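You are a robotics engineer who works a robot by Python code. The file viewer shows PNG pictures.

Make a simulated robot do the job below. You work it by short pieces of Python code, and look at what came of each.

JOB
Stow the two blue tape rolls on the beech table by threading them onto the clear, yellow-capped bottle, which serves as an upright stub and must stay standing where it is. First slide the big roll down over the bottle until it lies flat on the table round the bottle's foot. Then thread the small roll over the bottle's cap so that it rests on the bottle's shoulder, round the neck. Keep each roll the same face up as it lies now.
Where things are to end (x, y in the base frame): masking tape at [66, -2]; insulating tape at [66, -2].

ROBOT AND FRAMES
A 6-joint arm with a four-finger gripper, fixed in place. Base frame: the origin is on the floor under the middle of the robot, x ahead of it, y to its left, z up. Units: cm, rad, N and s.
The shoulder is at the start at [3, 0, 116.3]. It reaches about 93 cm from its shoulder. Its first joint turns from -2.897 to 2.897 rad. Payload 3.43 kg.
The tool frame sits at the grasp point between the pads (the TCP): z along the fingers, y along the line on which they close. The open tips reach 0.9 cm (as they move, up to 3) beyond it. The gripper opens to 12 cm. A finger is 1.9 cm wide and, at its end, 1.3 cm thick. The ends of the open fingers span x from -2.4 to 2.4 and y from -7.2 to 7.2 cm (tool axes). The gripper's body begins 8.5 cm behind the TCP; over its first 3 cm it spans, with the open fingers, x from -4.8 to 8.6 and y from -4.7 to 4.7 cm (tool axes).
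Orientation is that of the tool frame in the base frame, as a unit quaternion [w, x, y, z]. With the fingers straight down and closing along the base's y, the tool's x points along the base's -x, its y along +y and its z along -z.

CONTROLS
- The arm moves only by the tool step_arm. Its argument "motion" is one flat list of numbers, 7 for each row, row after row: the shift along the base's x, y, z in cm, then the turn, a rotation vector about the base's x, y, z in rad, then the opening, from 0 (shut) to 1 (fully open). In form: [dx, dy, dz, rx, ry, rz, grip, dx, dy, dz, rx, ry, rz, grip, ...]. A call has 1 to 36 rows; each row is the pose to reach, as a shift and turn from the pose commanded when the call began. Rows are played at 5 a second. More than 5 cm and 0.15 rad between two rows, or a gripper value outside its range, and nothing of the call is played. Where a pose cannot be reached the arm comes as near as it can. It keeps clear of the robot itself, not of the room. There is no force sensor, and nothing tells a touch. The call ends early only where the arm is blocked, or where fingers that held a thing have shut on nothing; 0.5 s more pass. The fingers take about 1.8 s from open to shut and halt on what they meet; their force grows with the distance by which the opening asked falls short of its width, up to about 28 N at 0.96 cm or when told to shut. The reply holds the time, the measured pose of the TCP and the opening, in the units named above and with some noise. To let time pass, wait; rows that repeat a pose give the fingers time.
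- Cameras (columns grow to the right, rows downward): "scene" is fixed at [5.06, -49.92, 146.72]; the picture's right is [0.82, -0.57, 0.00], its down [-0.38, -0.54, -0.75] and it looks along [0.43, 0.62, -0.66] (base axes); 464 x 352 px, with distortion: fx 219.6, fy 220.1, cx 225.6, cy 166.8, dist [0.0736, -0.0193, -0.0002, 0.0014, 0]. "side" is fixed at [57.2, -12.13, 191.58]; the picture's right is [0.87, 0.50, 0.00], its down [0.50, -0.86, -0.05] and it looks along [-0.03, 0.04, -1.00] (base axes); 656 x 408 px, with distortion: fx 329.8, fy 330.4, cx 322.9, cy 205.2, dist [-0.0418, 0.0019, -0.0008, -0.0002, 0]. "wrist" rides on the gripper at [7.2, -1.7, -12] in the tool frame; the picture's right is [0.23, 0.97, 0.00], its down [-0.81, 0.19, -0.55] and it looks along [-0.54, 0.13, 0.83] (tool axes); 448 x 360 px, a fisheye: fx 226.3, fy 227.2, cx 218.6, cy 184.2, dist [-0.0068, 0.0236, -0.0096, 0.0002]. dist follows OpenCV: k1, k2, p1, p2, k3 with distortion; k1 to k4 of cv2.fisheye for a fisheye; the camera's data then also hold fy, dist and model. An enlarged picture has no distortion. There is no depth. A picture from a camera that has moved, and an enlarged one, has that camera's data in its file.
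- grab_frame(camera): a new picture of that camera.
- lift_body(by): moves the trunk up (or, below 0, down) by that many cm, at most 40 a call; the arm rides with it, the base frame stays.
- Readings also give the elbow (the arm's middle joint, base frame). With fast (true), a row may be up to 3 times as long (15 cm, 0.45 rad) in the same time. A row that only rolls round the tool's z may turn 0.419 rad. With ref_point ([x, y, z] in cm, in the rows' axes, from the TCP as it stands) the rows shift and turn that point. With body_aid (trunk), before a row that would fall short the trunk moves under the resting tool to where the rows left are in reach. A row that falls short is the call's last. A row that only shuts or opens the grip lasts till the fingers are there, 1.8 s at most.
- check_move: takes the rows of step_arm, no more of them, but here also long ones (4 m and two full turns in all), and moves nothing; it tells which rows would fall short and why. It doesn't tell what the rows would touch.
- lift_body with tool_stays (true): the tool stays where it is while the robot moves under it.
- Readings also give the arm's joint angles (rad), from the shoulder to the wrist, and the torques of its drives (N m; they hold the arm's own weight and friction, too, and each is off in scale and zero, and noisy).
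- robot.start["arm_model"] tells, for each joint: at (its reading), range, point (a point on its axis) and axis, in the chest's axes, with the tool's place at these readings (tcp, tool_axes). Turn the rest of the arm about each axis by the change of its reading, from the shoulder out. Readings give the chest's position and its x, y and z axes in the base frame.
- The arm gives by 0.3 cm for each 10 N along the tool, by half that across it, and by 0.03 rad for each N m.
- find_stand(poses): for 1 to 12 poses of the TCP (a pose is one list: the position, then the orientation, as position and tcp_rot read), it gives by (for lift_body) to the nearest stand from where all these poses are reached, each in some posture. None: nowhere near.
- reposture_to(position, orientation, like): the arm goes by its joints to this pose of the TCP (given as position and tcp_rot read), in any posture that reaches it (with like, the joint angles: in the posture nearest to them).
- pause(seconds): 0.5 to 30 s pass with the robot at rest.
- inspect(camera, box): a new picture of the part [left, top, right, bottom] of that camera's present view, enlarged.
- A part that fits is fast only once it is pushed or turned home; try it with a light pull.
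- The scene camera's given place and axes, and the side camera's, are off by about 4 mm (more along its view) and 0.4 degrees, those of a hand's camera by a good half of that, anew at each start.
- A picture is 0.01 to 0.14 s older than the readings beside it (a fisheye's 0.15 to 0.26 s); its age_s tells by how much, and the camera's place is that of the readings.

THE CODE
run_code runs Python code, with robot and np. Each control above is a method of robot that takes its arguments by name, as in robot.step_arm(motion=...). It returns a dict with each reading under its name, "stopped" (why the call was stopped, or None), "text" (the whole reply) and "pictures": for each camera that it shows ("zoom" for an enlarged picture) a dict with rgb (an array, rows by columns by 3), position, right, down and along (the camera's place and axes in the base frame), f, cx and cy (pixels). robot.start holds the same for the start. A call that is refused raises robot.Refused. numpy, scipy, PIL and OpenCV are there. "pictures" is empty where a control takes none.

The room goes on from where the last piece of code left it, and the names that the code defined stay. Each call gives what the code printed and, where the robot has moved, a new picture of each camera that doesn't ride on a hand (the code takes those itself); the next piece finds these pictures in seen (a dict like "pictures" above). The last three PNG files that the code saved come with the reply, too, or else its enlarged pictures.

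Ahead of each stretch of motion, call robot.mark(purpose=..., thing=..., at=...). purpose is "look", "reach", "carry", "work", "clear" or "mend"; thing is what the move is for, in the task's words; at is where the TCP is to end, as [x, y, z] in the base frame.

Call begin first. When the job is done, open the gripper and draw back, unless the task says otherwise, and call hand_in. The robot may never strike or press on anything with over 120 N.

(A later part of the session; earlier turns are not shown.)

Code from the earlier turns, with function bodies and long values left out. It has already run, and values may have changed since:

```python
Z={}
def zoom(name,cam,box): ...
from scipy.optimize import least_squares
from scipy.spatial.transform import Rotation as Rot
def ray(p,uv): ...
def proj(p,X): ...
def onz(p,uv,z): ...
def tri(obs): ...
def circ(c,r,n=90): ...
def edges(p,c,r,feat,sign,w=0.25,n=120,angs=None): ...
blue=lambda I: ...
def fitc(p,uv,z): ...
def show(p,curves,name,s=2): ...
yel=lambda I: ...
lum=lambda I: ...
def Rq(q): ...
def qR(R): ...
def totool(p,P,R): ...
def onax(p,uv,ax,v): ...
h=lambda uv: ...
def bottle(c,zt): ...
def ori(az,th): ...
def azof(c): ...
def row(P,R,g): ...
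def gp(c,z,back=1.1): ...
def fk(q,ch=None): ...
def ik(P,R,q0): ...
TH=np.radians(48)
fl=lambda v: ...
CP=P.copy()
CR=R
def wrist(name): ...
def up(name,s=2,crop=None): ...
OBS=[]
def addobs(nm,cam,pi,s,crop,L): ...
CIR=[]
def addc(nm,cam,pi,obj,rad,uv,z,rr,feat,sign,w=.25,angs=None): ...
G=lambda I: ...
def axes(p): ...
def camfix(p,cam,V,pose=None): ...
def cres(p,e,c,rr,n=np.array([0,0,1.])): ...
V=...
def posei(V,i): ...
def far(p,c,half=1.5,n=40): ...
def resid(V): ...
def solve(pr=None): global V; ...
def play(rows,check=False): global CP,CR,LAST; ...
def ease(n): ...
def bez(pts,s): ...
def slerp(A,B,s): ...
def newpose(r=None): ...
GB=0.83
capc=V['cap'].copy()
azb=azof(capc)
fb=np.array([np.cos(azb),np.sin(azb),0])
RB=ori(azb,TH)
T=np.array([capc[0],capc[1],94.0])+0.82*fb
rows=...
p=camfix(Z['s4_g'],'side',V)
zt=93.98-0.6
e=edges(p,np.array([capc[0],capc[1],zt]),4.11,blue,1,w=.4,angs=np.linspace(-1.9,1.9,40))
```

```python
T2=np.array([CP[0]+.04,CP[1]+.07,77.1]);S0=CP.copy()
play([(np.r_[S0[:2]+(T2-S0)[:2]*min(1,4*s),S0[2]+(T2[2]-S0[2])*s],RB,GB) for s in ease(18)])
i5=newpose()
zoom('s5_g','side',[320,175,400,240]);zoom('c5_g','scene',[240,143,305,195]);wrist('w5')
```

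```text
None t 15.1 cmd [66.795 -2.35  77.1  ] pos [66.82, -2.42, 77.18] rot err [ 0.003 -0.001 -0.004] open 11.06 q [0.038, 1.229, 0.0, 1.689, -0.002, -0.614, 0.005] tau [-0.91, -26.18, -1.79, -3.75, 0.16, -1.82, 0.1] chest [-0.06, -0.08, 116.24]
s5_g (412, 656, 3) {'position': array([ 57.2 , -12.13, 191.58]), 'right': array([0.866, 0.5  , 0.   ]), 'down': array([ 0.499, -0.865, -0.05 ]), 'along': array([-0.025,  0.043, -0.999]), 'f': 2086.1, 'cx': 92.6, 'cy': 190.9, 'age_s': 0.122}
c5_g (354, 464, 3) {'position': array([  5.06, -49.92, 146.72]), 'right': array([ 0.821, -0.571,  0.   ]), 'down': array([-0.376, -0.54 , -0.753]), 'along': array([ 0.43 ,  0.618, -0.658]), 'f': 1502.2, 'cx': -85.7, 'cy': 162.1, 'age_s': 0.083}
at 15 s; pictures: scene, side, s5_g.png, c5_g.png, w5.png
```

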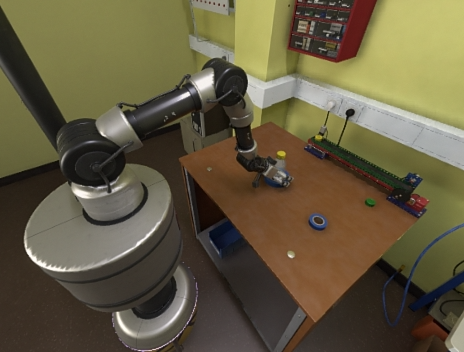

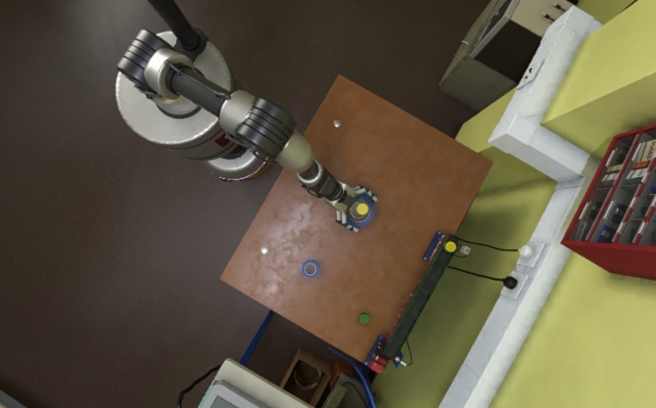

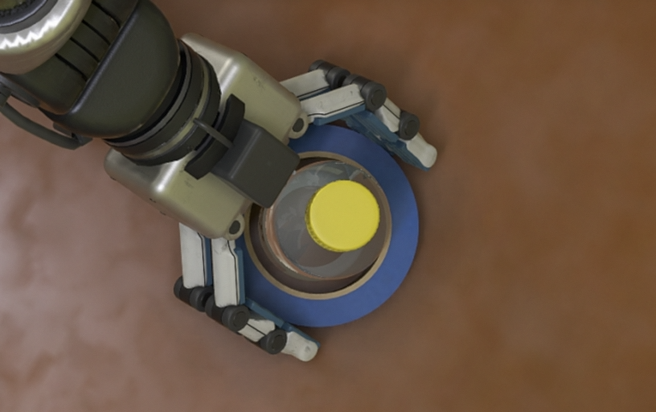

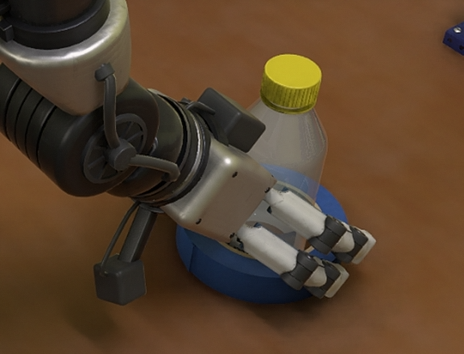

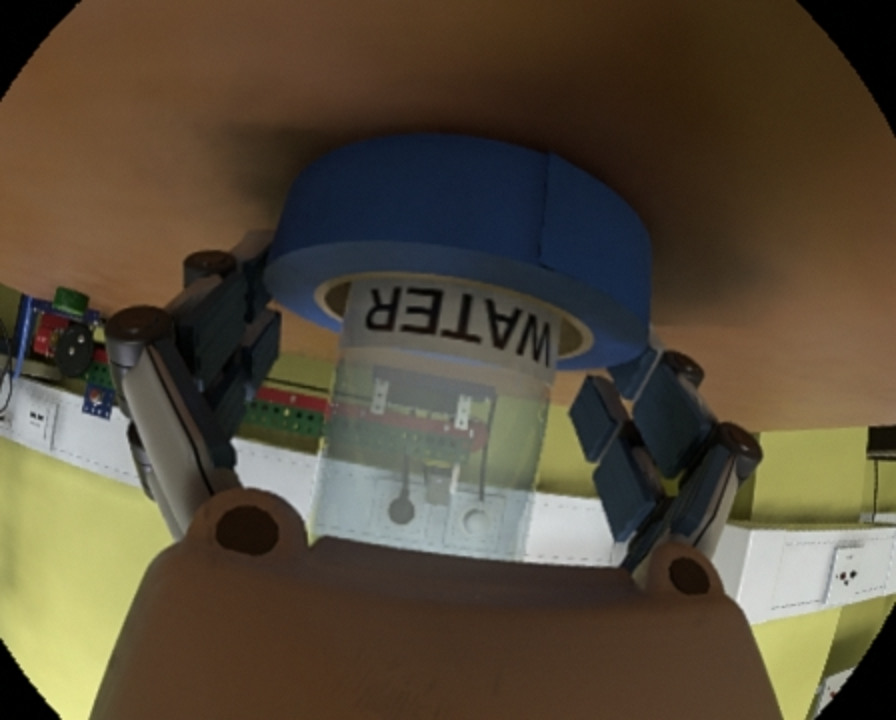

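```python
S0=CP.copy();T3=S0-9.5*fb+[0,0,9.5]
robot.mark(purpose='clear',thing='big roll (masking tape)',at=fl(T3))
play([(S0,RB,1)]+[(S0+(T3-S0)*s,RB,1) for s in ease(9)])
i6=newpose()
zoom('s6_b','side',[330,180,390,240]);zoom('c6_b','scene',[250,146,303,192]);wrist('w6')
```

```text
None t 18.0 cmd [57.301 -2.002 86.6  ] pos [57.32, -2.03, 86.59] rot err [ 0.001 -0.001 -0.005] open 12.0 q [0.037, 0.897, 0.0, 2.176, -0.002, -0.77, 0.003] tau [-1.27, -21.78, -2.07, -2.13, 0.41, -1.71, 0.12] chest [-0.06, -0.09, 116.24]
s6_b (412, 656, 3) {'position': array([ 57.2 , -12.13, 191.58]), 'right': array([0.866, 0.5  , 0.   ]), 'down': array([ 0.499, -0.865, -0.05 ]), 'along': array([-0.025,  0.043, -0.999]), 'f': 2260.5, 'cx': 72.9, 'cy': 172.5, 'age_s': 0.075}
c6_b (354, 464, 3) {'position': array([  5.06, -49.92, 146.72]), 'right': array([ 0.821, -0.571,  0.   ]), 'down': array([-0.376, -0.54 , -0.753]), 'along': array([ 0.43 ,  0.618, -0.658]), 'f': 1700.0, 'cx': -158.8, 'cy': 160.1, 'age_s': 0.102}
at 18 s; pictures: scene, side, s6_b.png, c6_b.png, w6.png
```

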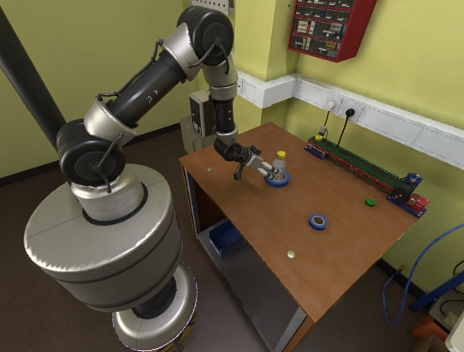

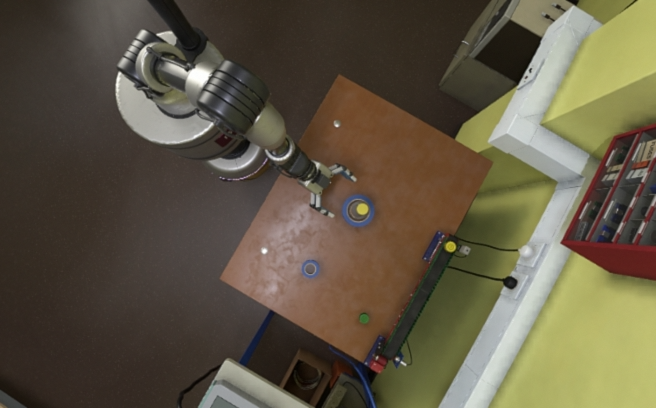

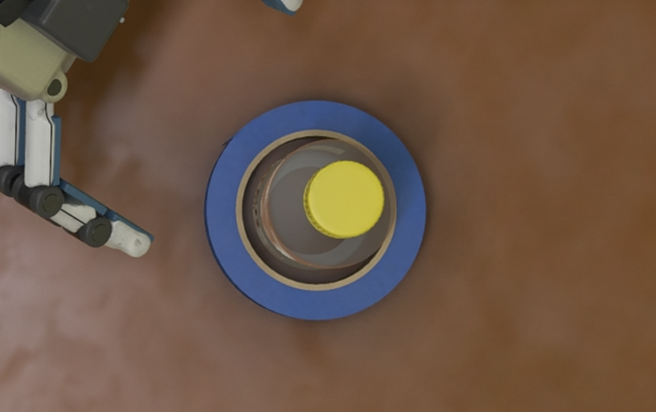

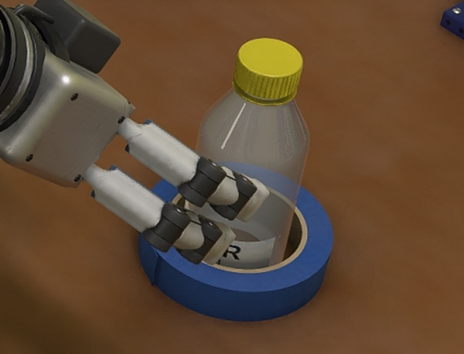

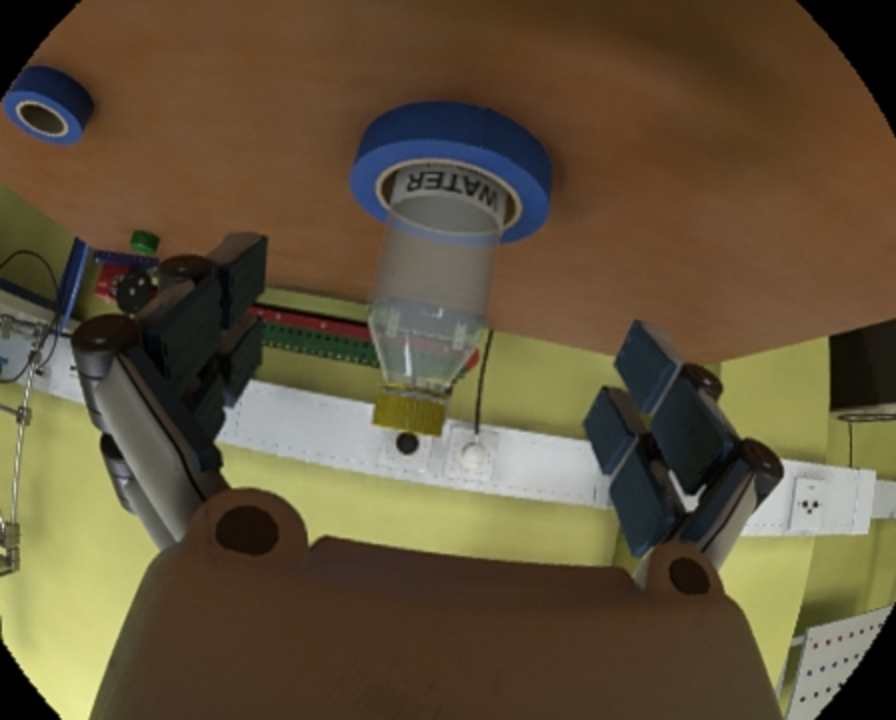

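```python
zoom('w6_sm','wrist',[0,25,56,80]);zoom('w6_big','wrist',[170,40,282,130]);zoom('w6_cap','wrist',[176,165,236,225])
c=camfix(Z['w6_cap'],'wrist',V,posei(V,i6))
show(c,[circ(capc,1.74,24),circ(capc-[0,0,1.6],1.74,24),circ(capc-[0,0,5.3],3.03,24)],'o1')
```

```text
w6_sm (448, 448, 3) {'position': array([43.55, -3.32, 89.32]), 'right': array([-0.116,  0.979, -0.169]), 'down': array([0.138, 0.184, 0.973]), 'along': array([ 0.984,  0.089, -0.157]), 'f': 292.2, 'cx': 626.5, 'cy': 626.5, 'age_s': 0.197}
w6_big (448, 448, 3) {'position': array([43.55, -3.32, 89.32]), 'right': array([-0.116,  0.979, -0.169]), 'down': array([0.138, 0.184, 0.973]), 'along': array([ 0.984,  0.089, -0.157]), 'f': 760.4, 'cx': 192.8, 'cy': 605.3, 'age_s': 0.197}
w6_cap (448, 448, 3) {'position': array([43.55, -3.32, 89.32]), 'right': array([-0.116,  0.979, -0.169]), 'down': array([0.138, 0.184, 0.973]), 'along': array([ 0.984,  0.089, -0.157]), 'f': 1653.7, 'cx': 318.6, 'cy': 142.7, 'age_s': 0.197}
at 18 s; pictures: w6_big.png, w6_cap.png, o1.png
```

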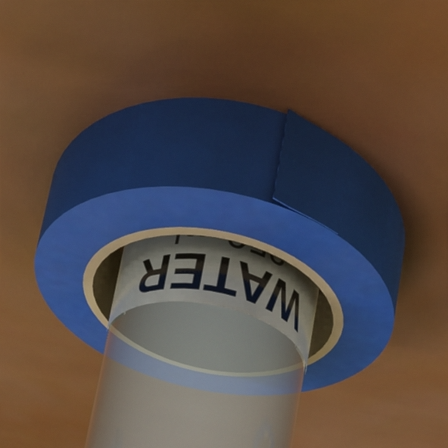

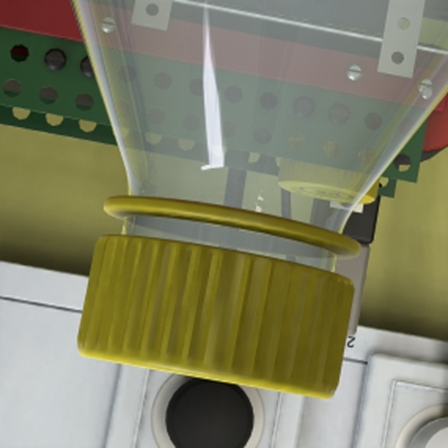

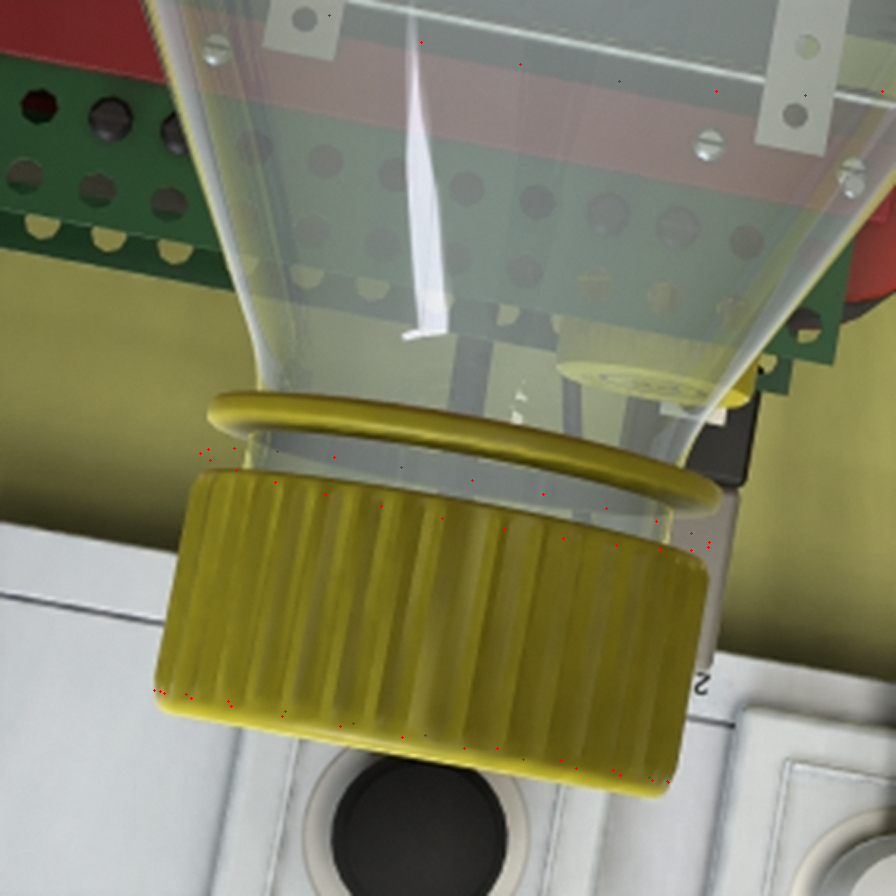

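```python
smc=V['sm'].copy();azs=azof(smc);fs=np.array([np.cos(azs),np.sin(azs),0]);RS=ori(azs,TH)
T4=np.array([smc[0],smc[1],83.])-3.5*fs
S0=CP.copy();rows=[]
for s in ease(16):
    P=bez([S0,S0+[-.3,-10,0],T4+[-2,6,2.5],T4],s);rows.append((P,slerp(RB,RS,s),1-(1-.68)*s))
print([ (np.round(P,1),round(g,2)) for P,R,g in rows[::2]])
robot.mark(purpose='reach',thing='small roll (insulating tape)',at=fl([smc[0],smc[1],77.8]-.4*fs))
play(rows)
i7=newpose()
zoom('s7_g','side',[265,225,345,290]);zoom('c7_g','scene',[272,180,337,236]);wrist('w7')
```

```text
[(array([57.3, -2.3, 86.6]), np.float64(1.0)), (array([57.2, -4.7, 86.6]), np.float64(0.97)), (array([57.1, -8.8, 86.4]), np.float64(0.93)), (array([ 57. , -13.6,  86. ]), np.float64(0.87)), (array([ 57. , -18.3,  85.4]), np.float64(0.81)), (array([ 57.4, -22.4,  84.5]), np.float64(0.75)), (array([ 57.9, -25.3,  83.7]), np.float64(0.71)), (array([ 58.3, -26.8,  83.1]), np.float64(0.68))]
None t 21.7 cmd [ 58.375 -26.999  83.   ] pos [58.36, -26.84, 82.98] rot err [ 0.001 -0.001  0.004] open 8.17 q [0.456, 1.052, 0.0, 1.876, -0.012, -0.623, 0.005] tau [-1.13, -24.26, -1.74, -4.37, 0.28, -1.83, 0.03] chest [-0.06, -0.08, 116.24]
s7_g (412, 656, 3) {'position': array([ 57.2 , -12.13, 191.58]), 'right': array([0.866, 0.5  , 0.   ]), 'down': array([ 0.499, -0.865, -0.05 ]), 'along': array([-0.025,  0.043, -0.999]), 'f': 2080.5, 'cx': 441.3, 'cy': -125.1, 'age_s': 0.09}
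c7_g (354, 464, 3) {'position': array([  5.06, -49.92, 146.72]), 'right': array([ 0.821, -0.571,  0.   ]), 'down': array([-0.376, -0.54 , -0.753]), 'along': array([ 0.43 ,  0.618, -0.658]), 'f': 1405.0, 'cx': -264.3, 'cy': -83.0, 'age_s': 0.118}
at 22 s; pictures: scene, side, s7_g.png, c7_g.png, w7.png
```

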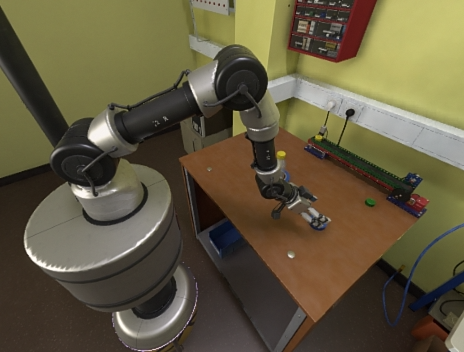

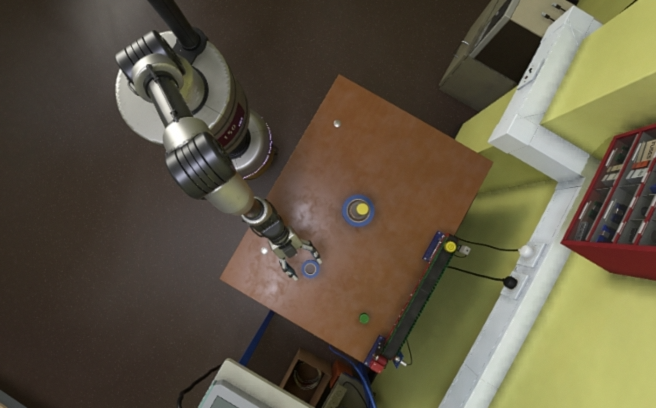

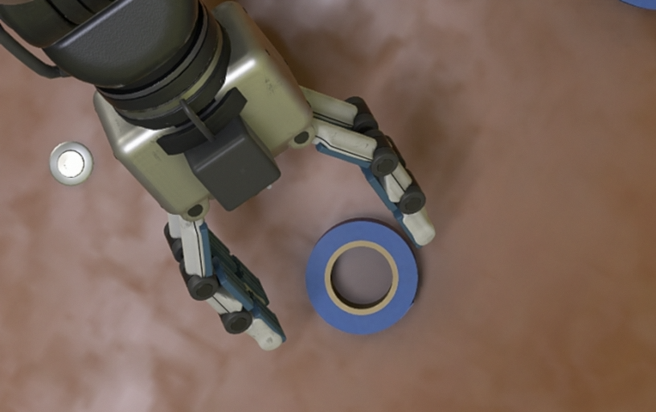

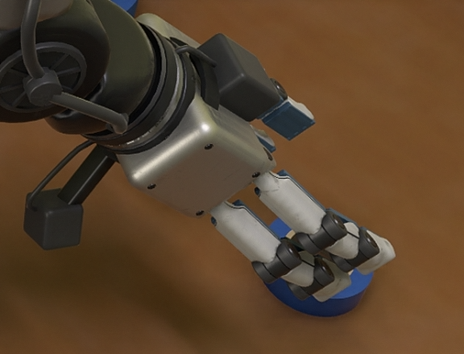

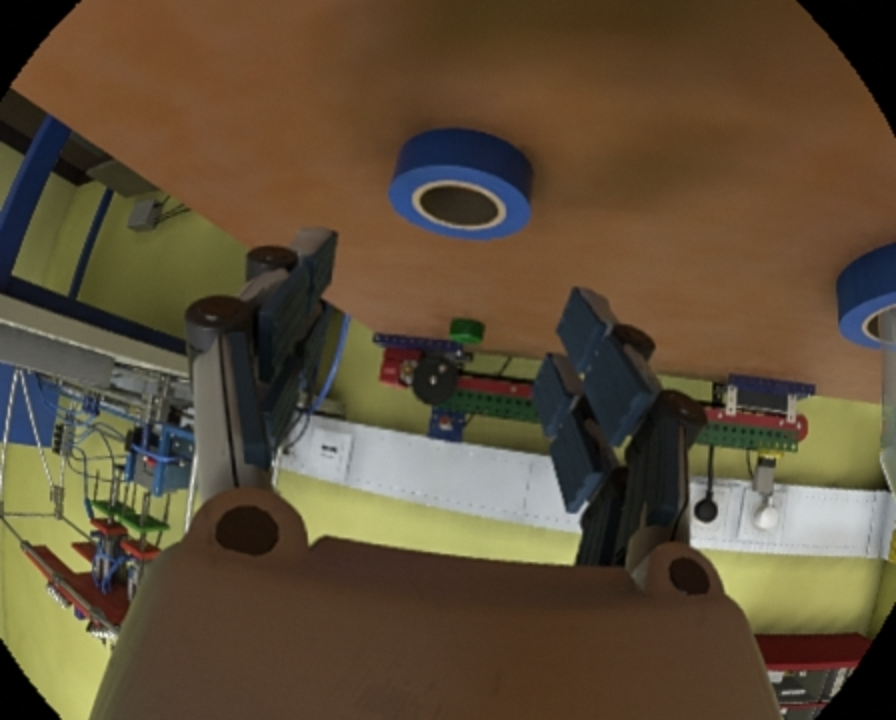

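```python
zoom('w7_sm','wrist',[190,55,272,130])
addobs('s7_g','side',i7,1,[0,0],[('piv',-1,1,301.5,137.5),('piv',-1,-1,195.5,210.5)])
addobs('c7_g','scene',i7,1,[0,0],[('sA',-1,-1,208.5,147),('sB',-1,-1,256,174.5),('sA',1,-1,151.5,187),('sB',1,-1,199.5,213.5)])
addobs('c6_b','scene',i6,1,[0,0],[('sA',-1,-1,78,98.5),('sB',-1,-1,120,120),('sA',1,-1,30,157.5),('sB',1,-1,73.5,178)])
OBS[:]=[o for o in OBS if o[0]!='c6_b']
def addc2(nm,cam,pi,obj,rad,feat,sign,w=.3,angs=None):
    p=camfix(Z[nm],cam,V,posei(V,pi));c=V[obj].copy();rr=V[rad][0]
    for it in range(3):
        e=edges(p,c,rr,feat,sign,w=w if it==0 else .15,n=40,angs=angs);x,res,n=fitc(p,e,c[2]);c[:2]=x[:2];rr=x[2]
    print(nm,rad,x,res,n);CIR.append((nm,cam,pi,obj,rad,e))
addc2('w7_sm','wrist',i7,'sm','rs',blue,1,w=.5)
solve(['big','sm','cap','p7','rb','rs','rc','wrist','side'])
P7,R7=posei(V,i7);print('rel',Rot.from_euler('z',-azs).apply(V['sm']-P7),(R7*CR.inv()).as_rotvec())
p=camfix(Z['w7_sm'],'wrist',V,(P7,R7))
lin=lambda I:((I/255)**2.2).sum(2)
print('bore',fitc(p,edges(p,V['sm'],1.73,lin,1,w=.12),V['sm'][2]))
print('out',fitc(p,edges(p,V['sm'],3.1,lambda I:(I[...,2]/255)**2.2,-1,w=.2),V['sm'][2]))
wt=camfix(Z['w7'],'wrist',V,(np.zeros(3),Rot.identity()))
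print(onax(wt,h([[337,233]]),1,-4.1),onax(wt,h([[575,288],[557,329],[547,354]]),1,4.1))
up('w7_sm')
```

```text
w7_sm (448, 448, 3) {'position': array([ 45.18, -22.53,  85.61]), 'right': array([ 0.282,  0.944, -0.169]), 'down': array([0.201, 0.114, 0.973]), 'along': array([ 0.938, -0.309, -0.158]), 'f': 1081.9, 'cx': 154.7, 'cy': 708.8, 'age_s': 0.213}
w7_sm rs [ 85.021 -51.422  33.771] 5.124618169816131e-07 1
rms 0.44616217499642136 [1.284 1.284 1.528 2.134 2.527 6.623]
big [60.776 20.203 76.554] [0.085 0.074 0.103]
sm [ 61.597 -28.465  75.972] [0.113 0.107 0.108]
cap [65.98  -2.343 89.114] [0.087 0.073 0.093]
p7 [-0.154 -0.036 -0.303  0.003  0.02   0.002] [0.094 0.098 0.089 0.003 0.004 0.003]
rb [4.104] [0.01]
rs [2.038] [0.007]
rc [1.735] [0.014]
wrist [-0.055 -0.209  0.213 -0.    -0.004 -0.002] [0.032 0.027 0.07  0.002 0.002 0.001]
side [ 0.126 -0.175 -0.349 -0.    -0.     0.001] [0.182 0.166 0.228 0.001 0.002 0.002]
rel [ 3.745  0.052 -6.705] [0.004 0.019 0.007]
bore (array([ 61.592, -28.482,   1.717]), np.float64(0.04497550668064654), 112)
out (array([ 61.644, -28.443,   3.056]), np.float64(0.057856107544281166), 109)
[[ 2.522 -4.1    1.794]] [[ 2.372  4.1    2.239]
 [ 0.615  4.1    2.381]
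 [-0.474  4.1    2.356]]
at 22 s; pictures: w7_sm.png, w7_sm_u.png
```

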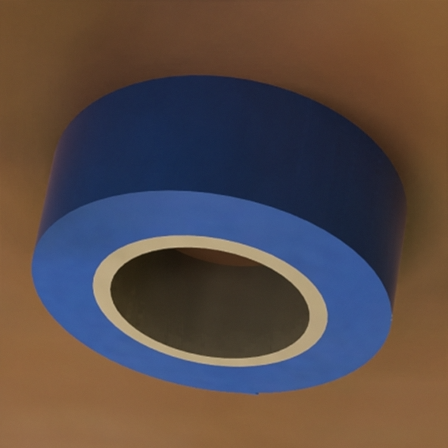

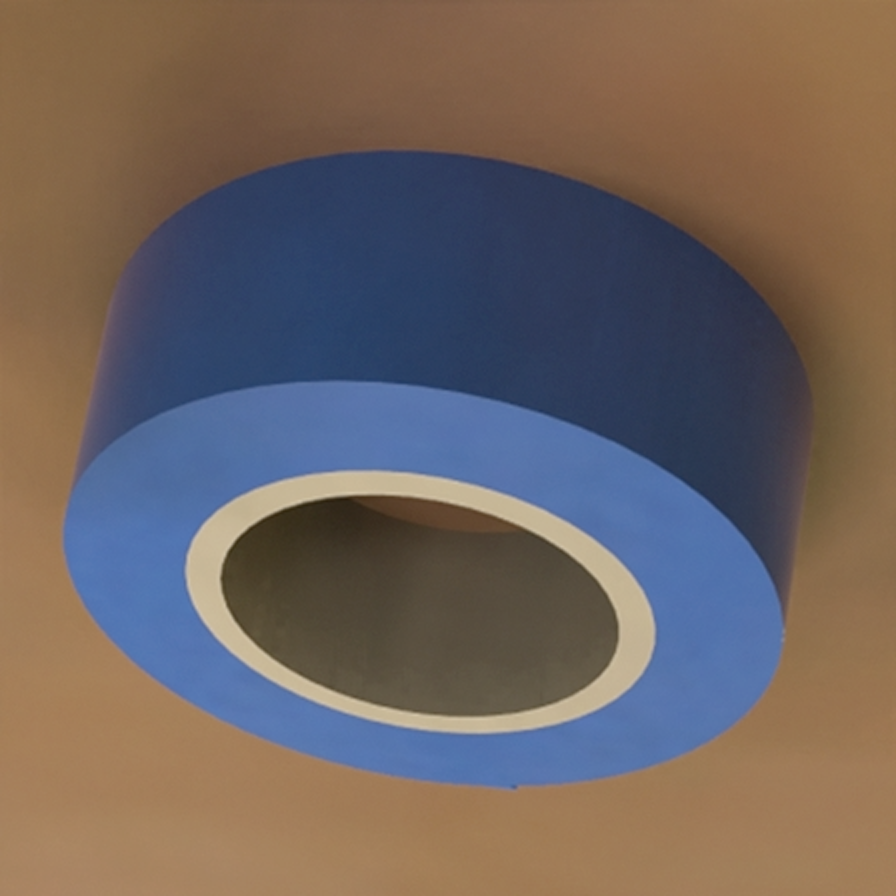

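```python
CIR.pop();V['p7']=np.zeros(6)
def addc2(nm,cam,pi,obj,rad,feat,sign,uv=None,w=.3,angs=None):
    p=camfix(Z[nm],cam,V,posei(V,pi));c=V[obj].copy();rr=V[rad][0]
    if uv is not None: c=onz(p,uv,c[2])[0]
    for it in range(3):
        e=edges(p,c,rr,feat,sign,w=w if it==0 else .15,n=40,angs=angs);x,res,n=fitc(p,e,c[2]);c[:2]=x[:2];rr=x[2]
    print(nm,rad,x,res,n)
    if n>15: CIR.append((nm,cam,pi,obj,rad,e))
addc2('w7_sm','wrist',i7,'sm','rs',blue,1,uv=[209,307],w=.45)
solve(['big','sm','cap','p7','rb','rs','rc','wrist','side'])
P7,R7=posei(V,i7);print('rel',Rot.from_euler('z',-azs).apply(V['sm']-P7),(R7*CR.inv()).as_rotvec())
p=camfix(Z['w7_sm'],'wrist',V,(P7,R7))
print('core',fitc(p,edges(p,V['sm'],2.04,lambda I:(I[...,0]/255)**2.2,-1,w=.12),V['sm'][2]))
print('bore',fitc(p,edges(p,V['sm'],1.73,lin,1,w=.12),V['sm'][2]))
print('out',fitc(p,edges(p,V['sm'],3.1,lambda I:(I[...,2]/255)**2.2,-1,w=.2),V['sm'][2]))
show(p,[circ(V['sm'],1.73,40),circ(V['sm'],3.11,60),circ(V['sm']-[0,0,1.9],3.11,60),circ(V['sm']-[0,0,1.9],1.73,40)],'o1')
```

```text
w7_sm rs [ 61.385 -28.308   2.006] 0.003975333209602194 40
rms 0.2538453486643272 [0.847 0.898 0.9   0.946 0.975 1.188]
big [60.758 20.244 76.412] [0.083 0.071 0.091]
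sm [ 61.577 -28.434  75.8  ] [0.104 0.102 0.093]
cap [65.956 -2.331 88.99 ] [0.083 0.07  0.081]
p7 [-0.069 -0.05  -0.029  0.001 -0.     0.001] [0.085 0.097 0.072 0.002 0.002 0.002]
rb [4.105] [0.01]
rs [2.036] [0.006]
rc [1.735] [0.014]
wrist [-0.075 -0.225  0.243 -0.    -0.002 -0.002] [0.028 0.027 0.069 0.002 0.002 0.001]
side [ 0.039 -0.075 -0.212  0.001  0.     0.001] [0.177 0.163 0.223 0.001 0.002 0.002]
rel [ 3.631  0.046 -7.151] [ 0.001 -0.001  0.006]
core (array([ 61.574, -28.433,   2.027]), np.float64(0.0026900864543144554), 120)
bore (array([ 61.577, -28.434,   1.733]), np.float64(0.0026150381091628594), 120)
out (array([ 61.565, -28.427,   3.083]), np.float64(0.0044121227100648586), 120)
at 22 s; pictures: o1.png
```

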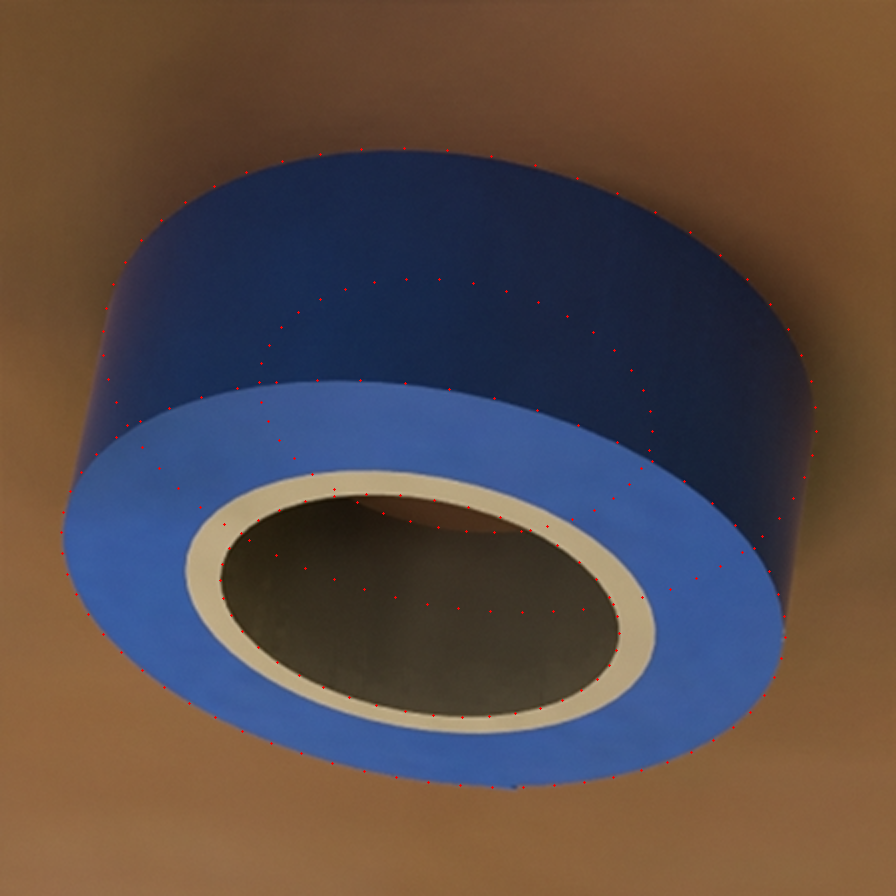

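```python
G2=CP+(V['sm']-P7)-0.45*fs+[0,0,2.0];print(G2)
S0=CP.copy();GS=0.42
play([(bez([S0,G2+[0,0,2.5]-1*fs,G2],s),RS,.68) for s in ease(8)])
i8=newpose()
zoom('s8_g','side',[270,230,350,295]);zoom('w8_sm','wrist',[150,90,310,200]);up('w8_sm')
```

```text
[ 61.256 -28.347  77.849]
None t 23.7 cmd [ 61.256 -28.347  77.849] pos [61.21, -28.41, 77.8] rot err [ 0.002 -0.001  0.005] open 8.17 q [0.457, 1.22, 0.0, 1.663, -0.014, -0.579, 0.007] tau [-1.62, -26.5, -2.14, -3.95, 0.28, -1.86, 0.06] chest [-0.05, -0.08, 116.24]
s8_g (412, 656, 3) {'position': array([ 57.2 , -12.13, 191.58]), 'right': array([0.866, 0.5  , 0.   ]), 'down': array([ 0.499, -0.865, -0.05 ]), 'along': array([-0.025,  0.043, -0.999]), 'f': 2077.7, 'cx': 409.4, 'cy': -156.0, 'age_s': 0.097}
w8_sm (448, 448, 3) {'position': array([ 48.18, -23.98,  80.56]), 'right': array([ 0.281,  0.945, -0.169]), 'down': array([0.203, 0.114, 0.973]), 'along': array([ 0.938, -0.307, -0.159]), 'f': 568.0, 'cx': 188.9, 'cy': 335.9, 'age_s': 0.186}
at 24 s; pictures: scene, side, s8_g.png, w8_sm.png, w8_sm_u.png
```

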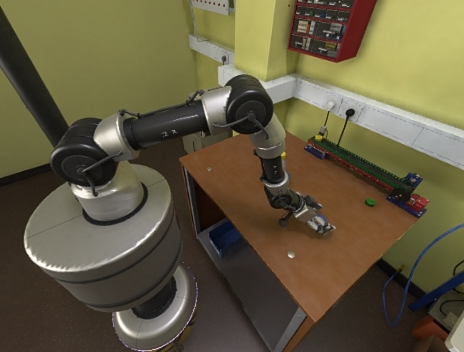

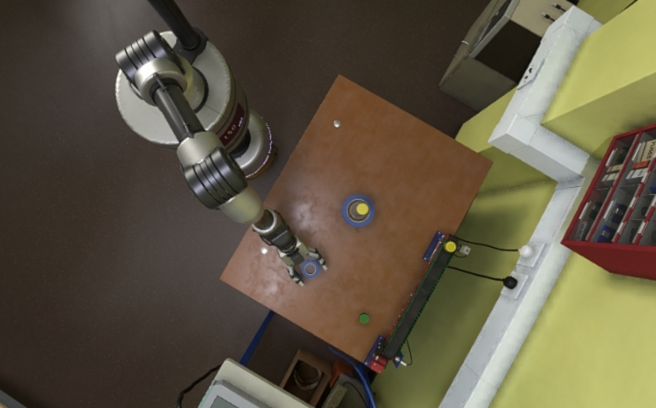

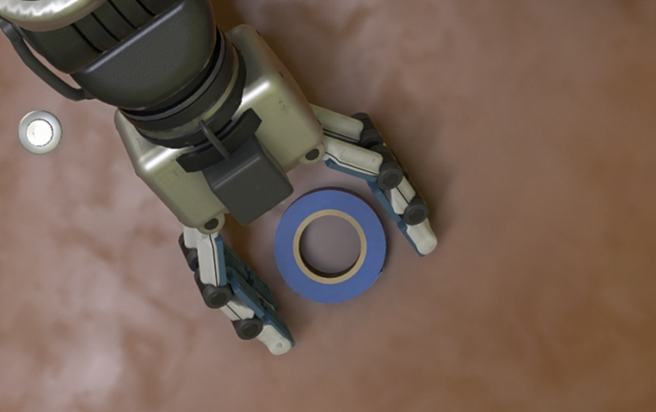

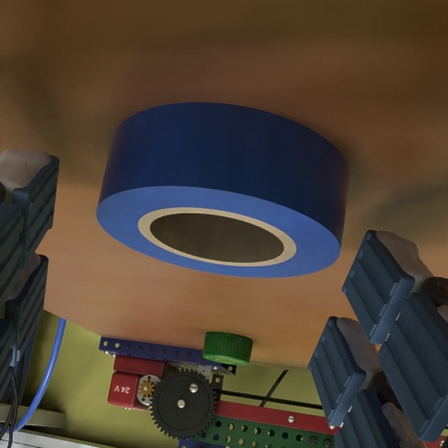

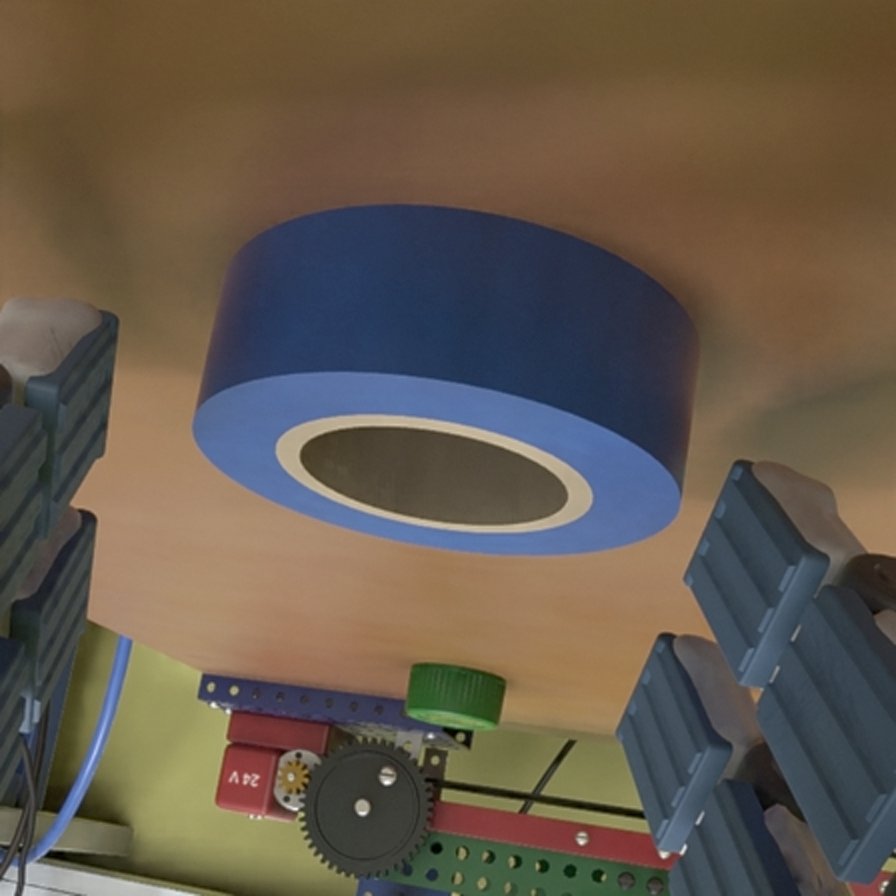

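```python
addobs('s8_g','side',i8,1,[0,0],[('piv',-1,1,312.5,154.5),('piv',-1,-1,211,224.5)])
addc2('w8_sm','wrist',i8,'sm','rs',blue,1,uv=[216,240],w=.45)
play([(CP,CR,GS)])
i9=newpose()
zoom('s9_g','side',[270,230,350,295]);zoom('w9_sm','wrist',[150,90,310,200]);up('w9_sm')
```

```text
w8_sm rs [ 61.116 -28.281   1.976] 0.0046242499963562445 40
None t 24.6 cmd [ 61.256 -28.347  77.849] pos [61.27, -28.34, 77.98] rot err [ 0.002 -0.001  0.005] open 6.16 q [0.457, 1.216, 0.0, 1.667, -0.012, -0.578, 0.005] tau [-1.32, -26.35, -2.29, -3.63, 0.28, -1.83, 0.13] chest [-0.06, -0.08, 116.24]
s9_g (412, 656, 3) {'position': array([ 57.2 , -12.13, 191.58]), 'right': array([0.866, 0.5  , 0.   ]), 'down': array([ 0.499, -0.865, -0.05 ]), 'along': array([-0.025,  0.043, -0.999]), 'f': 2077.7, 'cx': 409.4, 'cy': -156.0, 'age_s': 0.109}
w9_sm (448, 448, 3) {'position': array([ 48.14, -24.01,  80.56]), 'right': array([ 0.283,  0.944, -0.169]), 'down': array([0.203, 0.113, 0.973]), 'along': array([ 0.938, -0.309, -0.16 ]), 'f': 568.0, 'cx': 188.9, 'cy': 335.9, 'age_s': 0.198}
at 25 s; pictures: scene, side, s9_g.png, w9_sm.png, w9_sm_u.png
```

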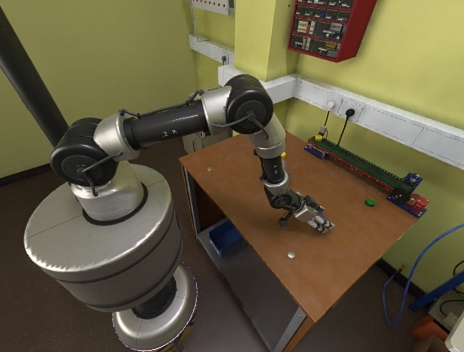

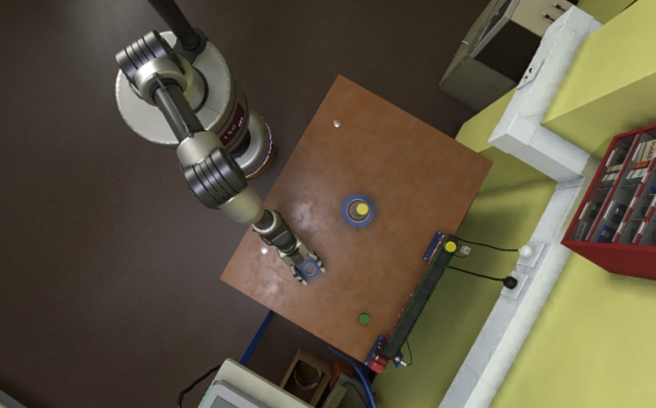

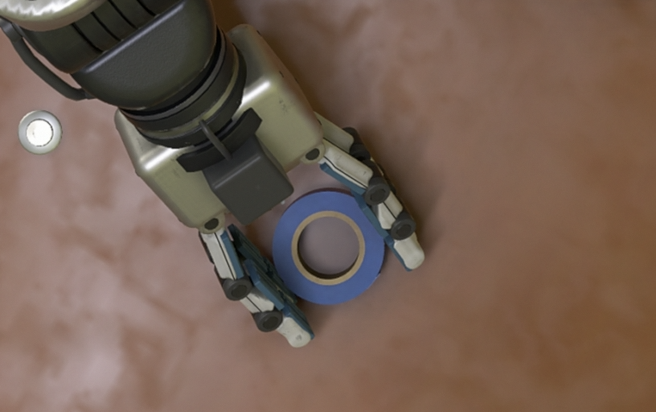

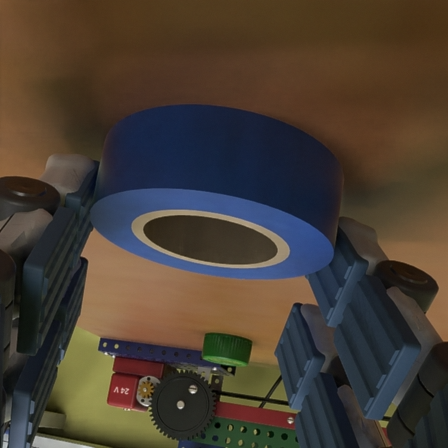

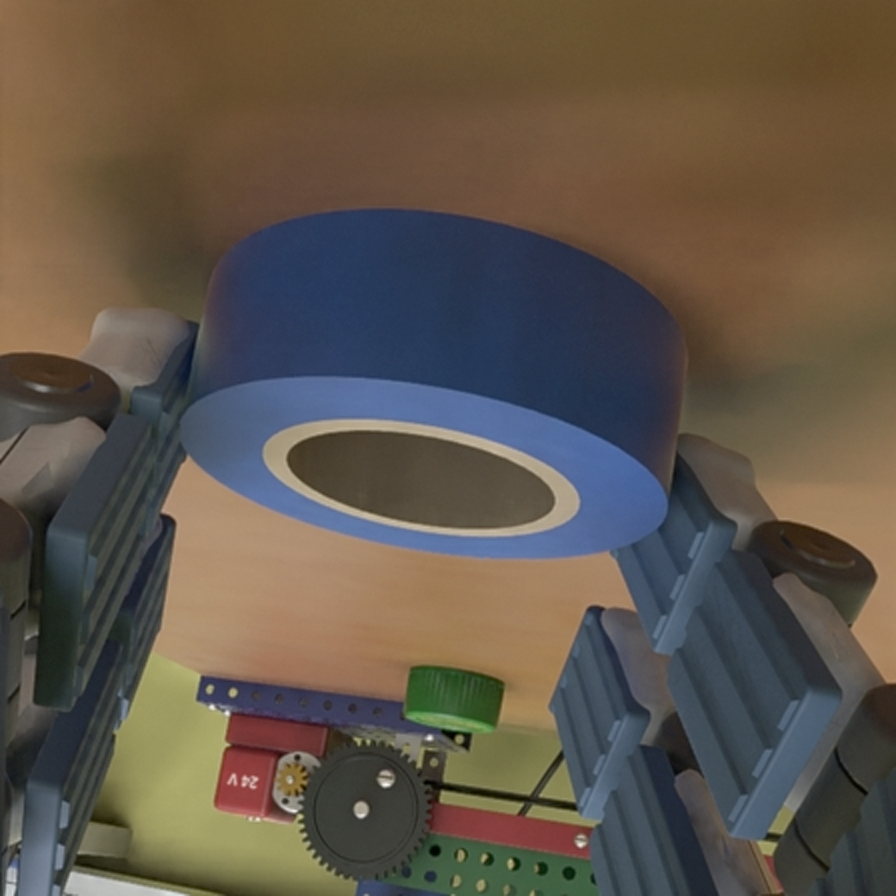

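```python
solve(['sm','cap','p8','rs','rc'])
ID=(np.zeros(3),Rot.identity())
def inhand(nm,x0=None):
    # pose of the roll's top face in a levelled tool frame (fwd,left,up)
    L=ori(0,TH);p=camfix(Z[nm],'wrist',V,(np.zeros(3),L));rs=V['rs'][0]
    c=np.array([.45,0,-2.]) if x0 is None else x0[:3].copy()
    e=edges(p,c,rs,blue,1,w=.4);x,_,_=fitc(p,e,c[2]);c[:2]=x[:2];k=x[2]/rs
    e1=edges(p,c,rs*k,blue,1,w=.15);e2=edges(p,c,1.733*k,lin,1,w=.15)
    def f(x):
        n=np.array([x[3],x[4],1]);n=n/np.linalg.norm(n)
        return np.r_[cres(p,e1,x[:3],rs,n),cres(p,e2,x[:3],1.733/2.036*rs,n)]
    s=least_squares(f,[*c,0,0],loss='soft_l1',f_scale=.3);print(nm,s.x,np.median(abs(s.fun)));return s.x
inhand('w8_sm');H=inhand('w9_sm')
capc=V['cap'].copy()
T5=np.array([capc[0],capc[1],89.1+1.0+1.9])-Rot.from_euler('z',azb).apply(H[:3]);print(T5)
S0=CP.copy()
rows=[(bez([S0,S0+[0,0,15],S0+[.5,3,21],T5+[0,-2,3],T5],s),slerp(RS,RB,np.clip((s-.15)/.8,0,1)**1.5),GS) for s in ease(24)]
print([(np.round(P[2],1),round(np.hypot(*(P-capc)[:2]),1)) for P,R,g in rows[8:]])
play(rows,True)
```

```text
rms 0.2543124571865898 [0.848 0.915 0.951 0.957 0.962 1.175]
sm [ 61.561 -28.425  75.761] [0.091 0.079 0.083]
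cap [65.944 -2.327 88.957] [0.075 0.06  0.075]
p8 [ 0.056 -0.02   0.102 -0.001 -0.    -0.001] [0.074 0.077 0.067 0.002 0.002 0.003]
rs [2.036] [0.006]
rc [1.735] [0.014]
w8_sm [ 0.268  0.131 -2.144 -0.     0.001] 0.12231563206254825
w9_sm [ 0.277 -0.021 -2.058 -0.     0.001] 0.12482047870569415
[65.668 -2.296 94.058]
[(np.float64(91.6), np.float64(23.2)), (np.float64(93.1), np.float64(21.7)), (np.float64(94.4), np.float64(19.8)), (np.float64(95.3), np.float64(17.5)), (np.float64(95.9), np.float64(15.1)), (np.float64(96.3), np.float64(12.5)), (np.float64(96.3), np.float64(9.9)), (np.float64(96.2), np.float64(7.5)), (np.float64(96.0), np.float64(5.3)), (np.float64(95.7), np.float64(3.6)), (np.float64(95.3), np.float64(2.2)), (np.float64(94.9), np.float64(1.2)), (np.float64(94.6), np.float64(0.6)), (np.float64(94.3), np.float64(0.3)), (np.float64(94.1), np.float64(0.3)), (np.float64(94.1), np.float64(0.3))]
every row is in reach
at 25 s; pictures: scene, side
```

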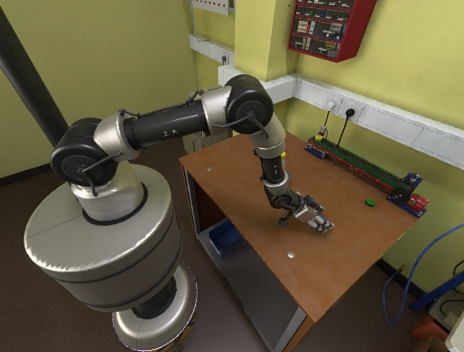

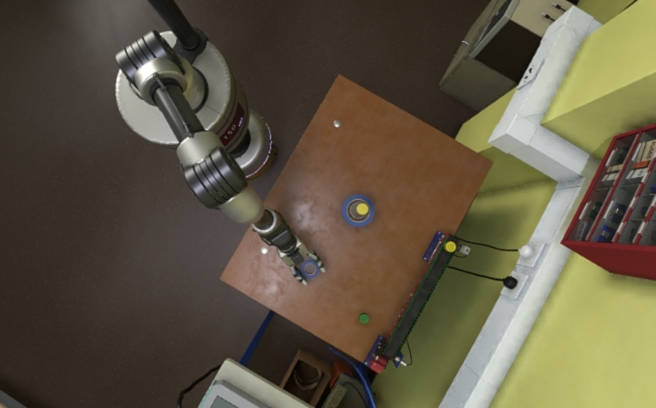

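```python
robot.mark(purpose='carry',thing='small roll (insulating tape)',at=fl(T5-[0,0,3.8]))
play(rows)
i10=newpose()
SB=[342,190,388,228];WB=[175,60,290,180];CB=[255,130,305,172]
zoom('s10','side',SB);zoom('w10','wrist',WB);zoom('c10','scene',CB);up('s10');up('w10');up('c10')
H=inhand('w10')
```

```text
None t 29.7 cmd [65.668 -2.296 94.058] pos [65.72, -2.32, 94.14] rot err [-0.002 -0.001 -0.004] open 6.16 q [0.037, 0.778, 0.0, 1.939, 0.007, -0.414, -0.007] tau [-1.06, -23.51, -1.98, -5.34, 0.28, -1.96, 0.09] chest [-0.05, -0.07, 116.24]
s10 (412, 656, 3) {'position': array([ 57.2 , -12.13, 191.58]), 'right': array([0.866, 0.5  , 0.   ]), 'down': array([ 0.499, -0.865, -0.05 ]), 'along': array([-0.025,  0.043, -0.999]), 'f': 3576.9, 'cx': -129.5, 'cy': 164.1, 'age_s': 0.068}
w10 (448, 448, 3) {'position': array([51.95, -3.58, 96.8 ]), 'right': array([-0.116,  0.978, -0.172]), 'down': array([0.137, 0.187, 0.973]), 'along': array([ 0.984,  0.09 , -0.156]), 'f': 729.3, 'cx': 169.9, 'cy': 461.1, 'age_s': 0.191}
c10 (354, 464, 3) {'position': array([  5.06, -49.92, 146.72]), 'right': array([ 0.821, -0.571,  0.   ]), 'down': array([-0.376, -0.54 , -0.753]), 'along': array([ 0.43 ,  0.618, -0.658]), 'f': 1862.4, 'cx': -225.2, 'cy': 310.1, 'age_s': 0.096}
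w10 [ 0.283 -0.016 -2.058 -0.001  0.001] 0.11557817113120951
at 30 s; pictures: scene, side, s10_u.png, w10_u.png, c10_u.png
```

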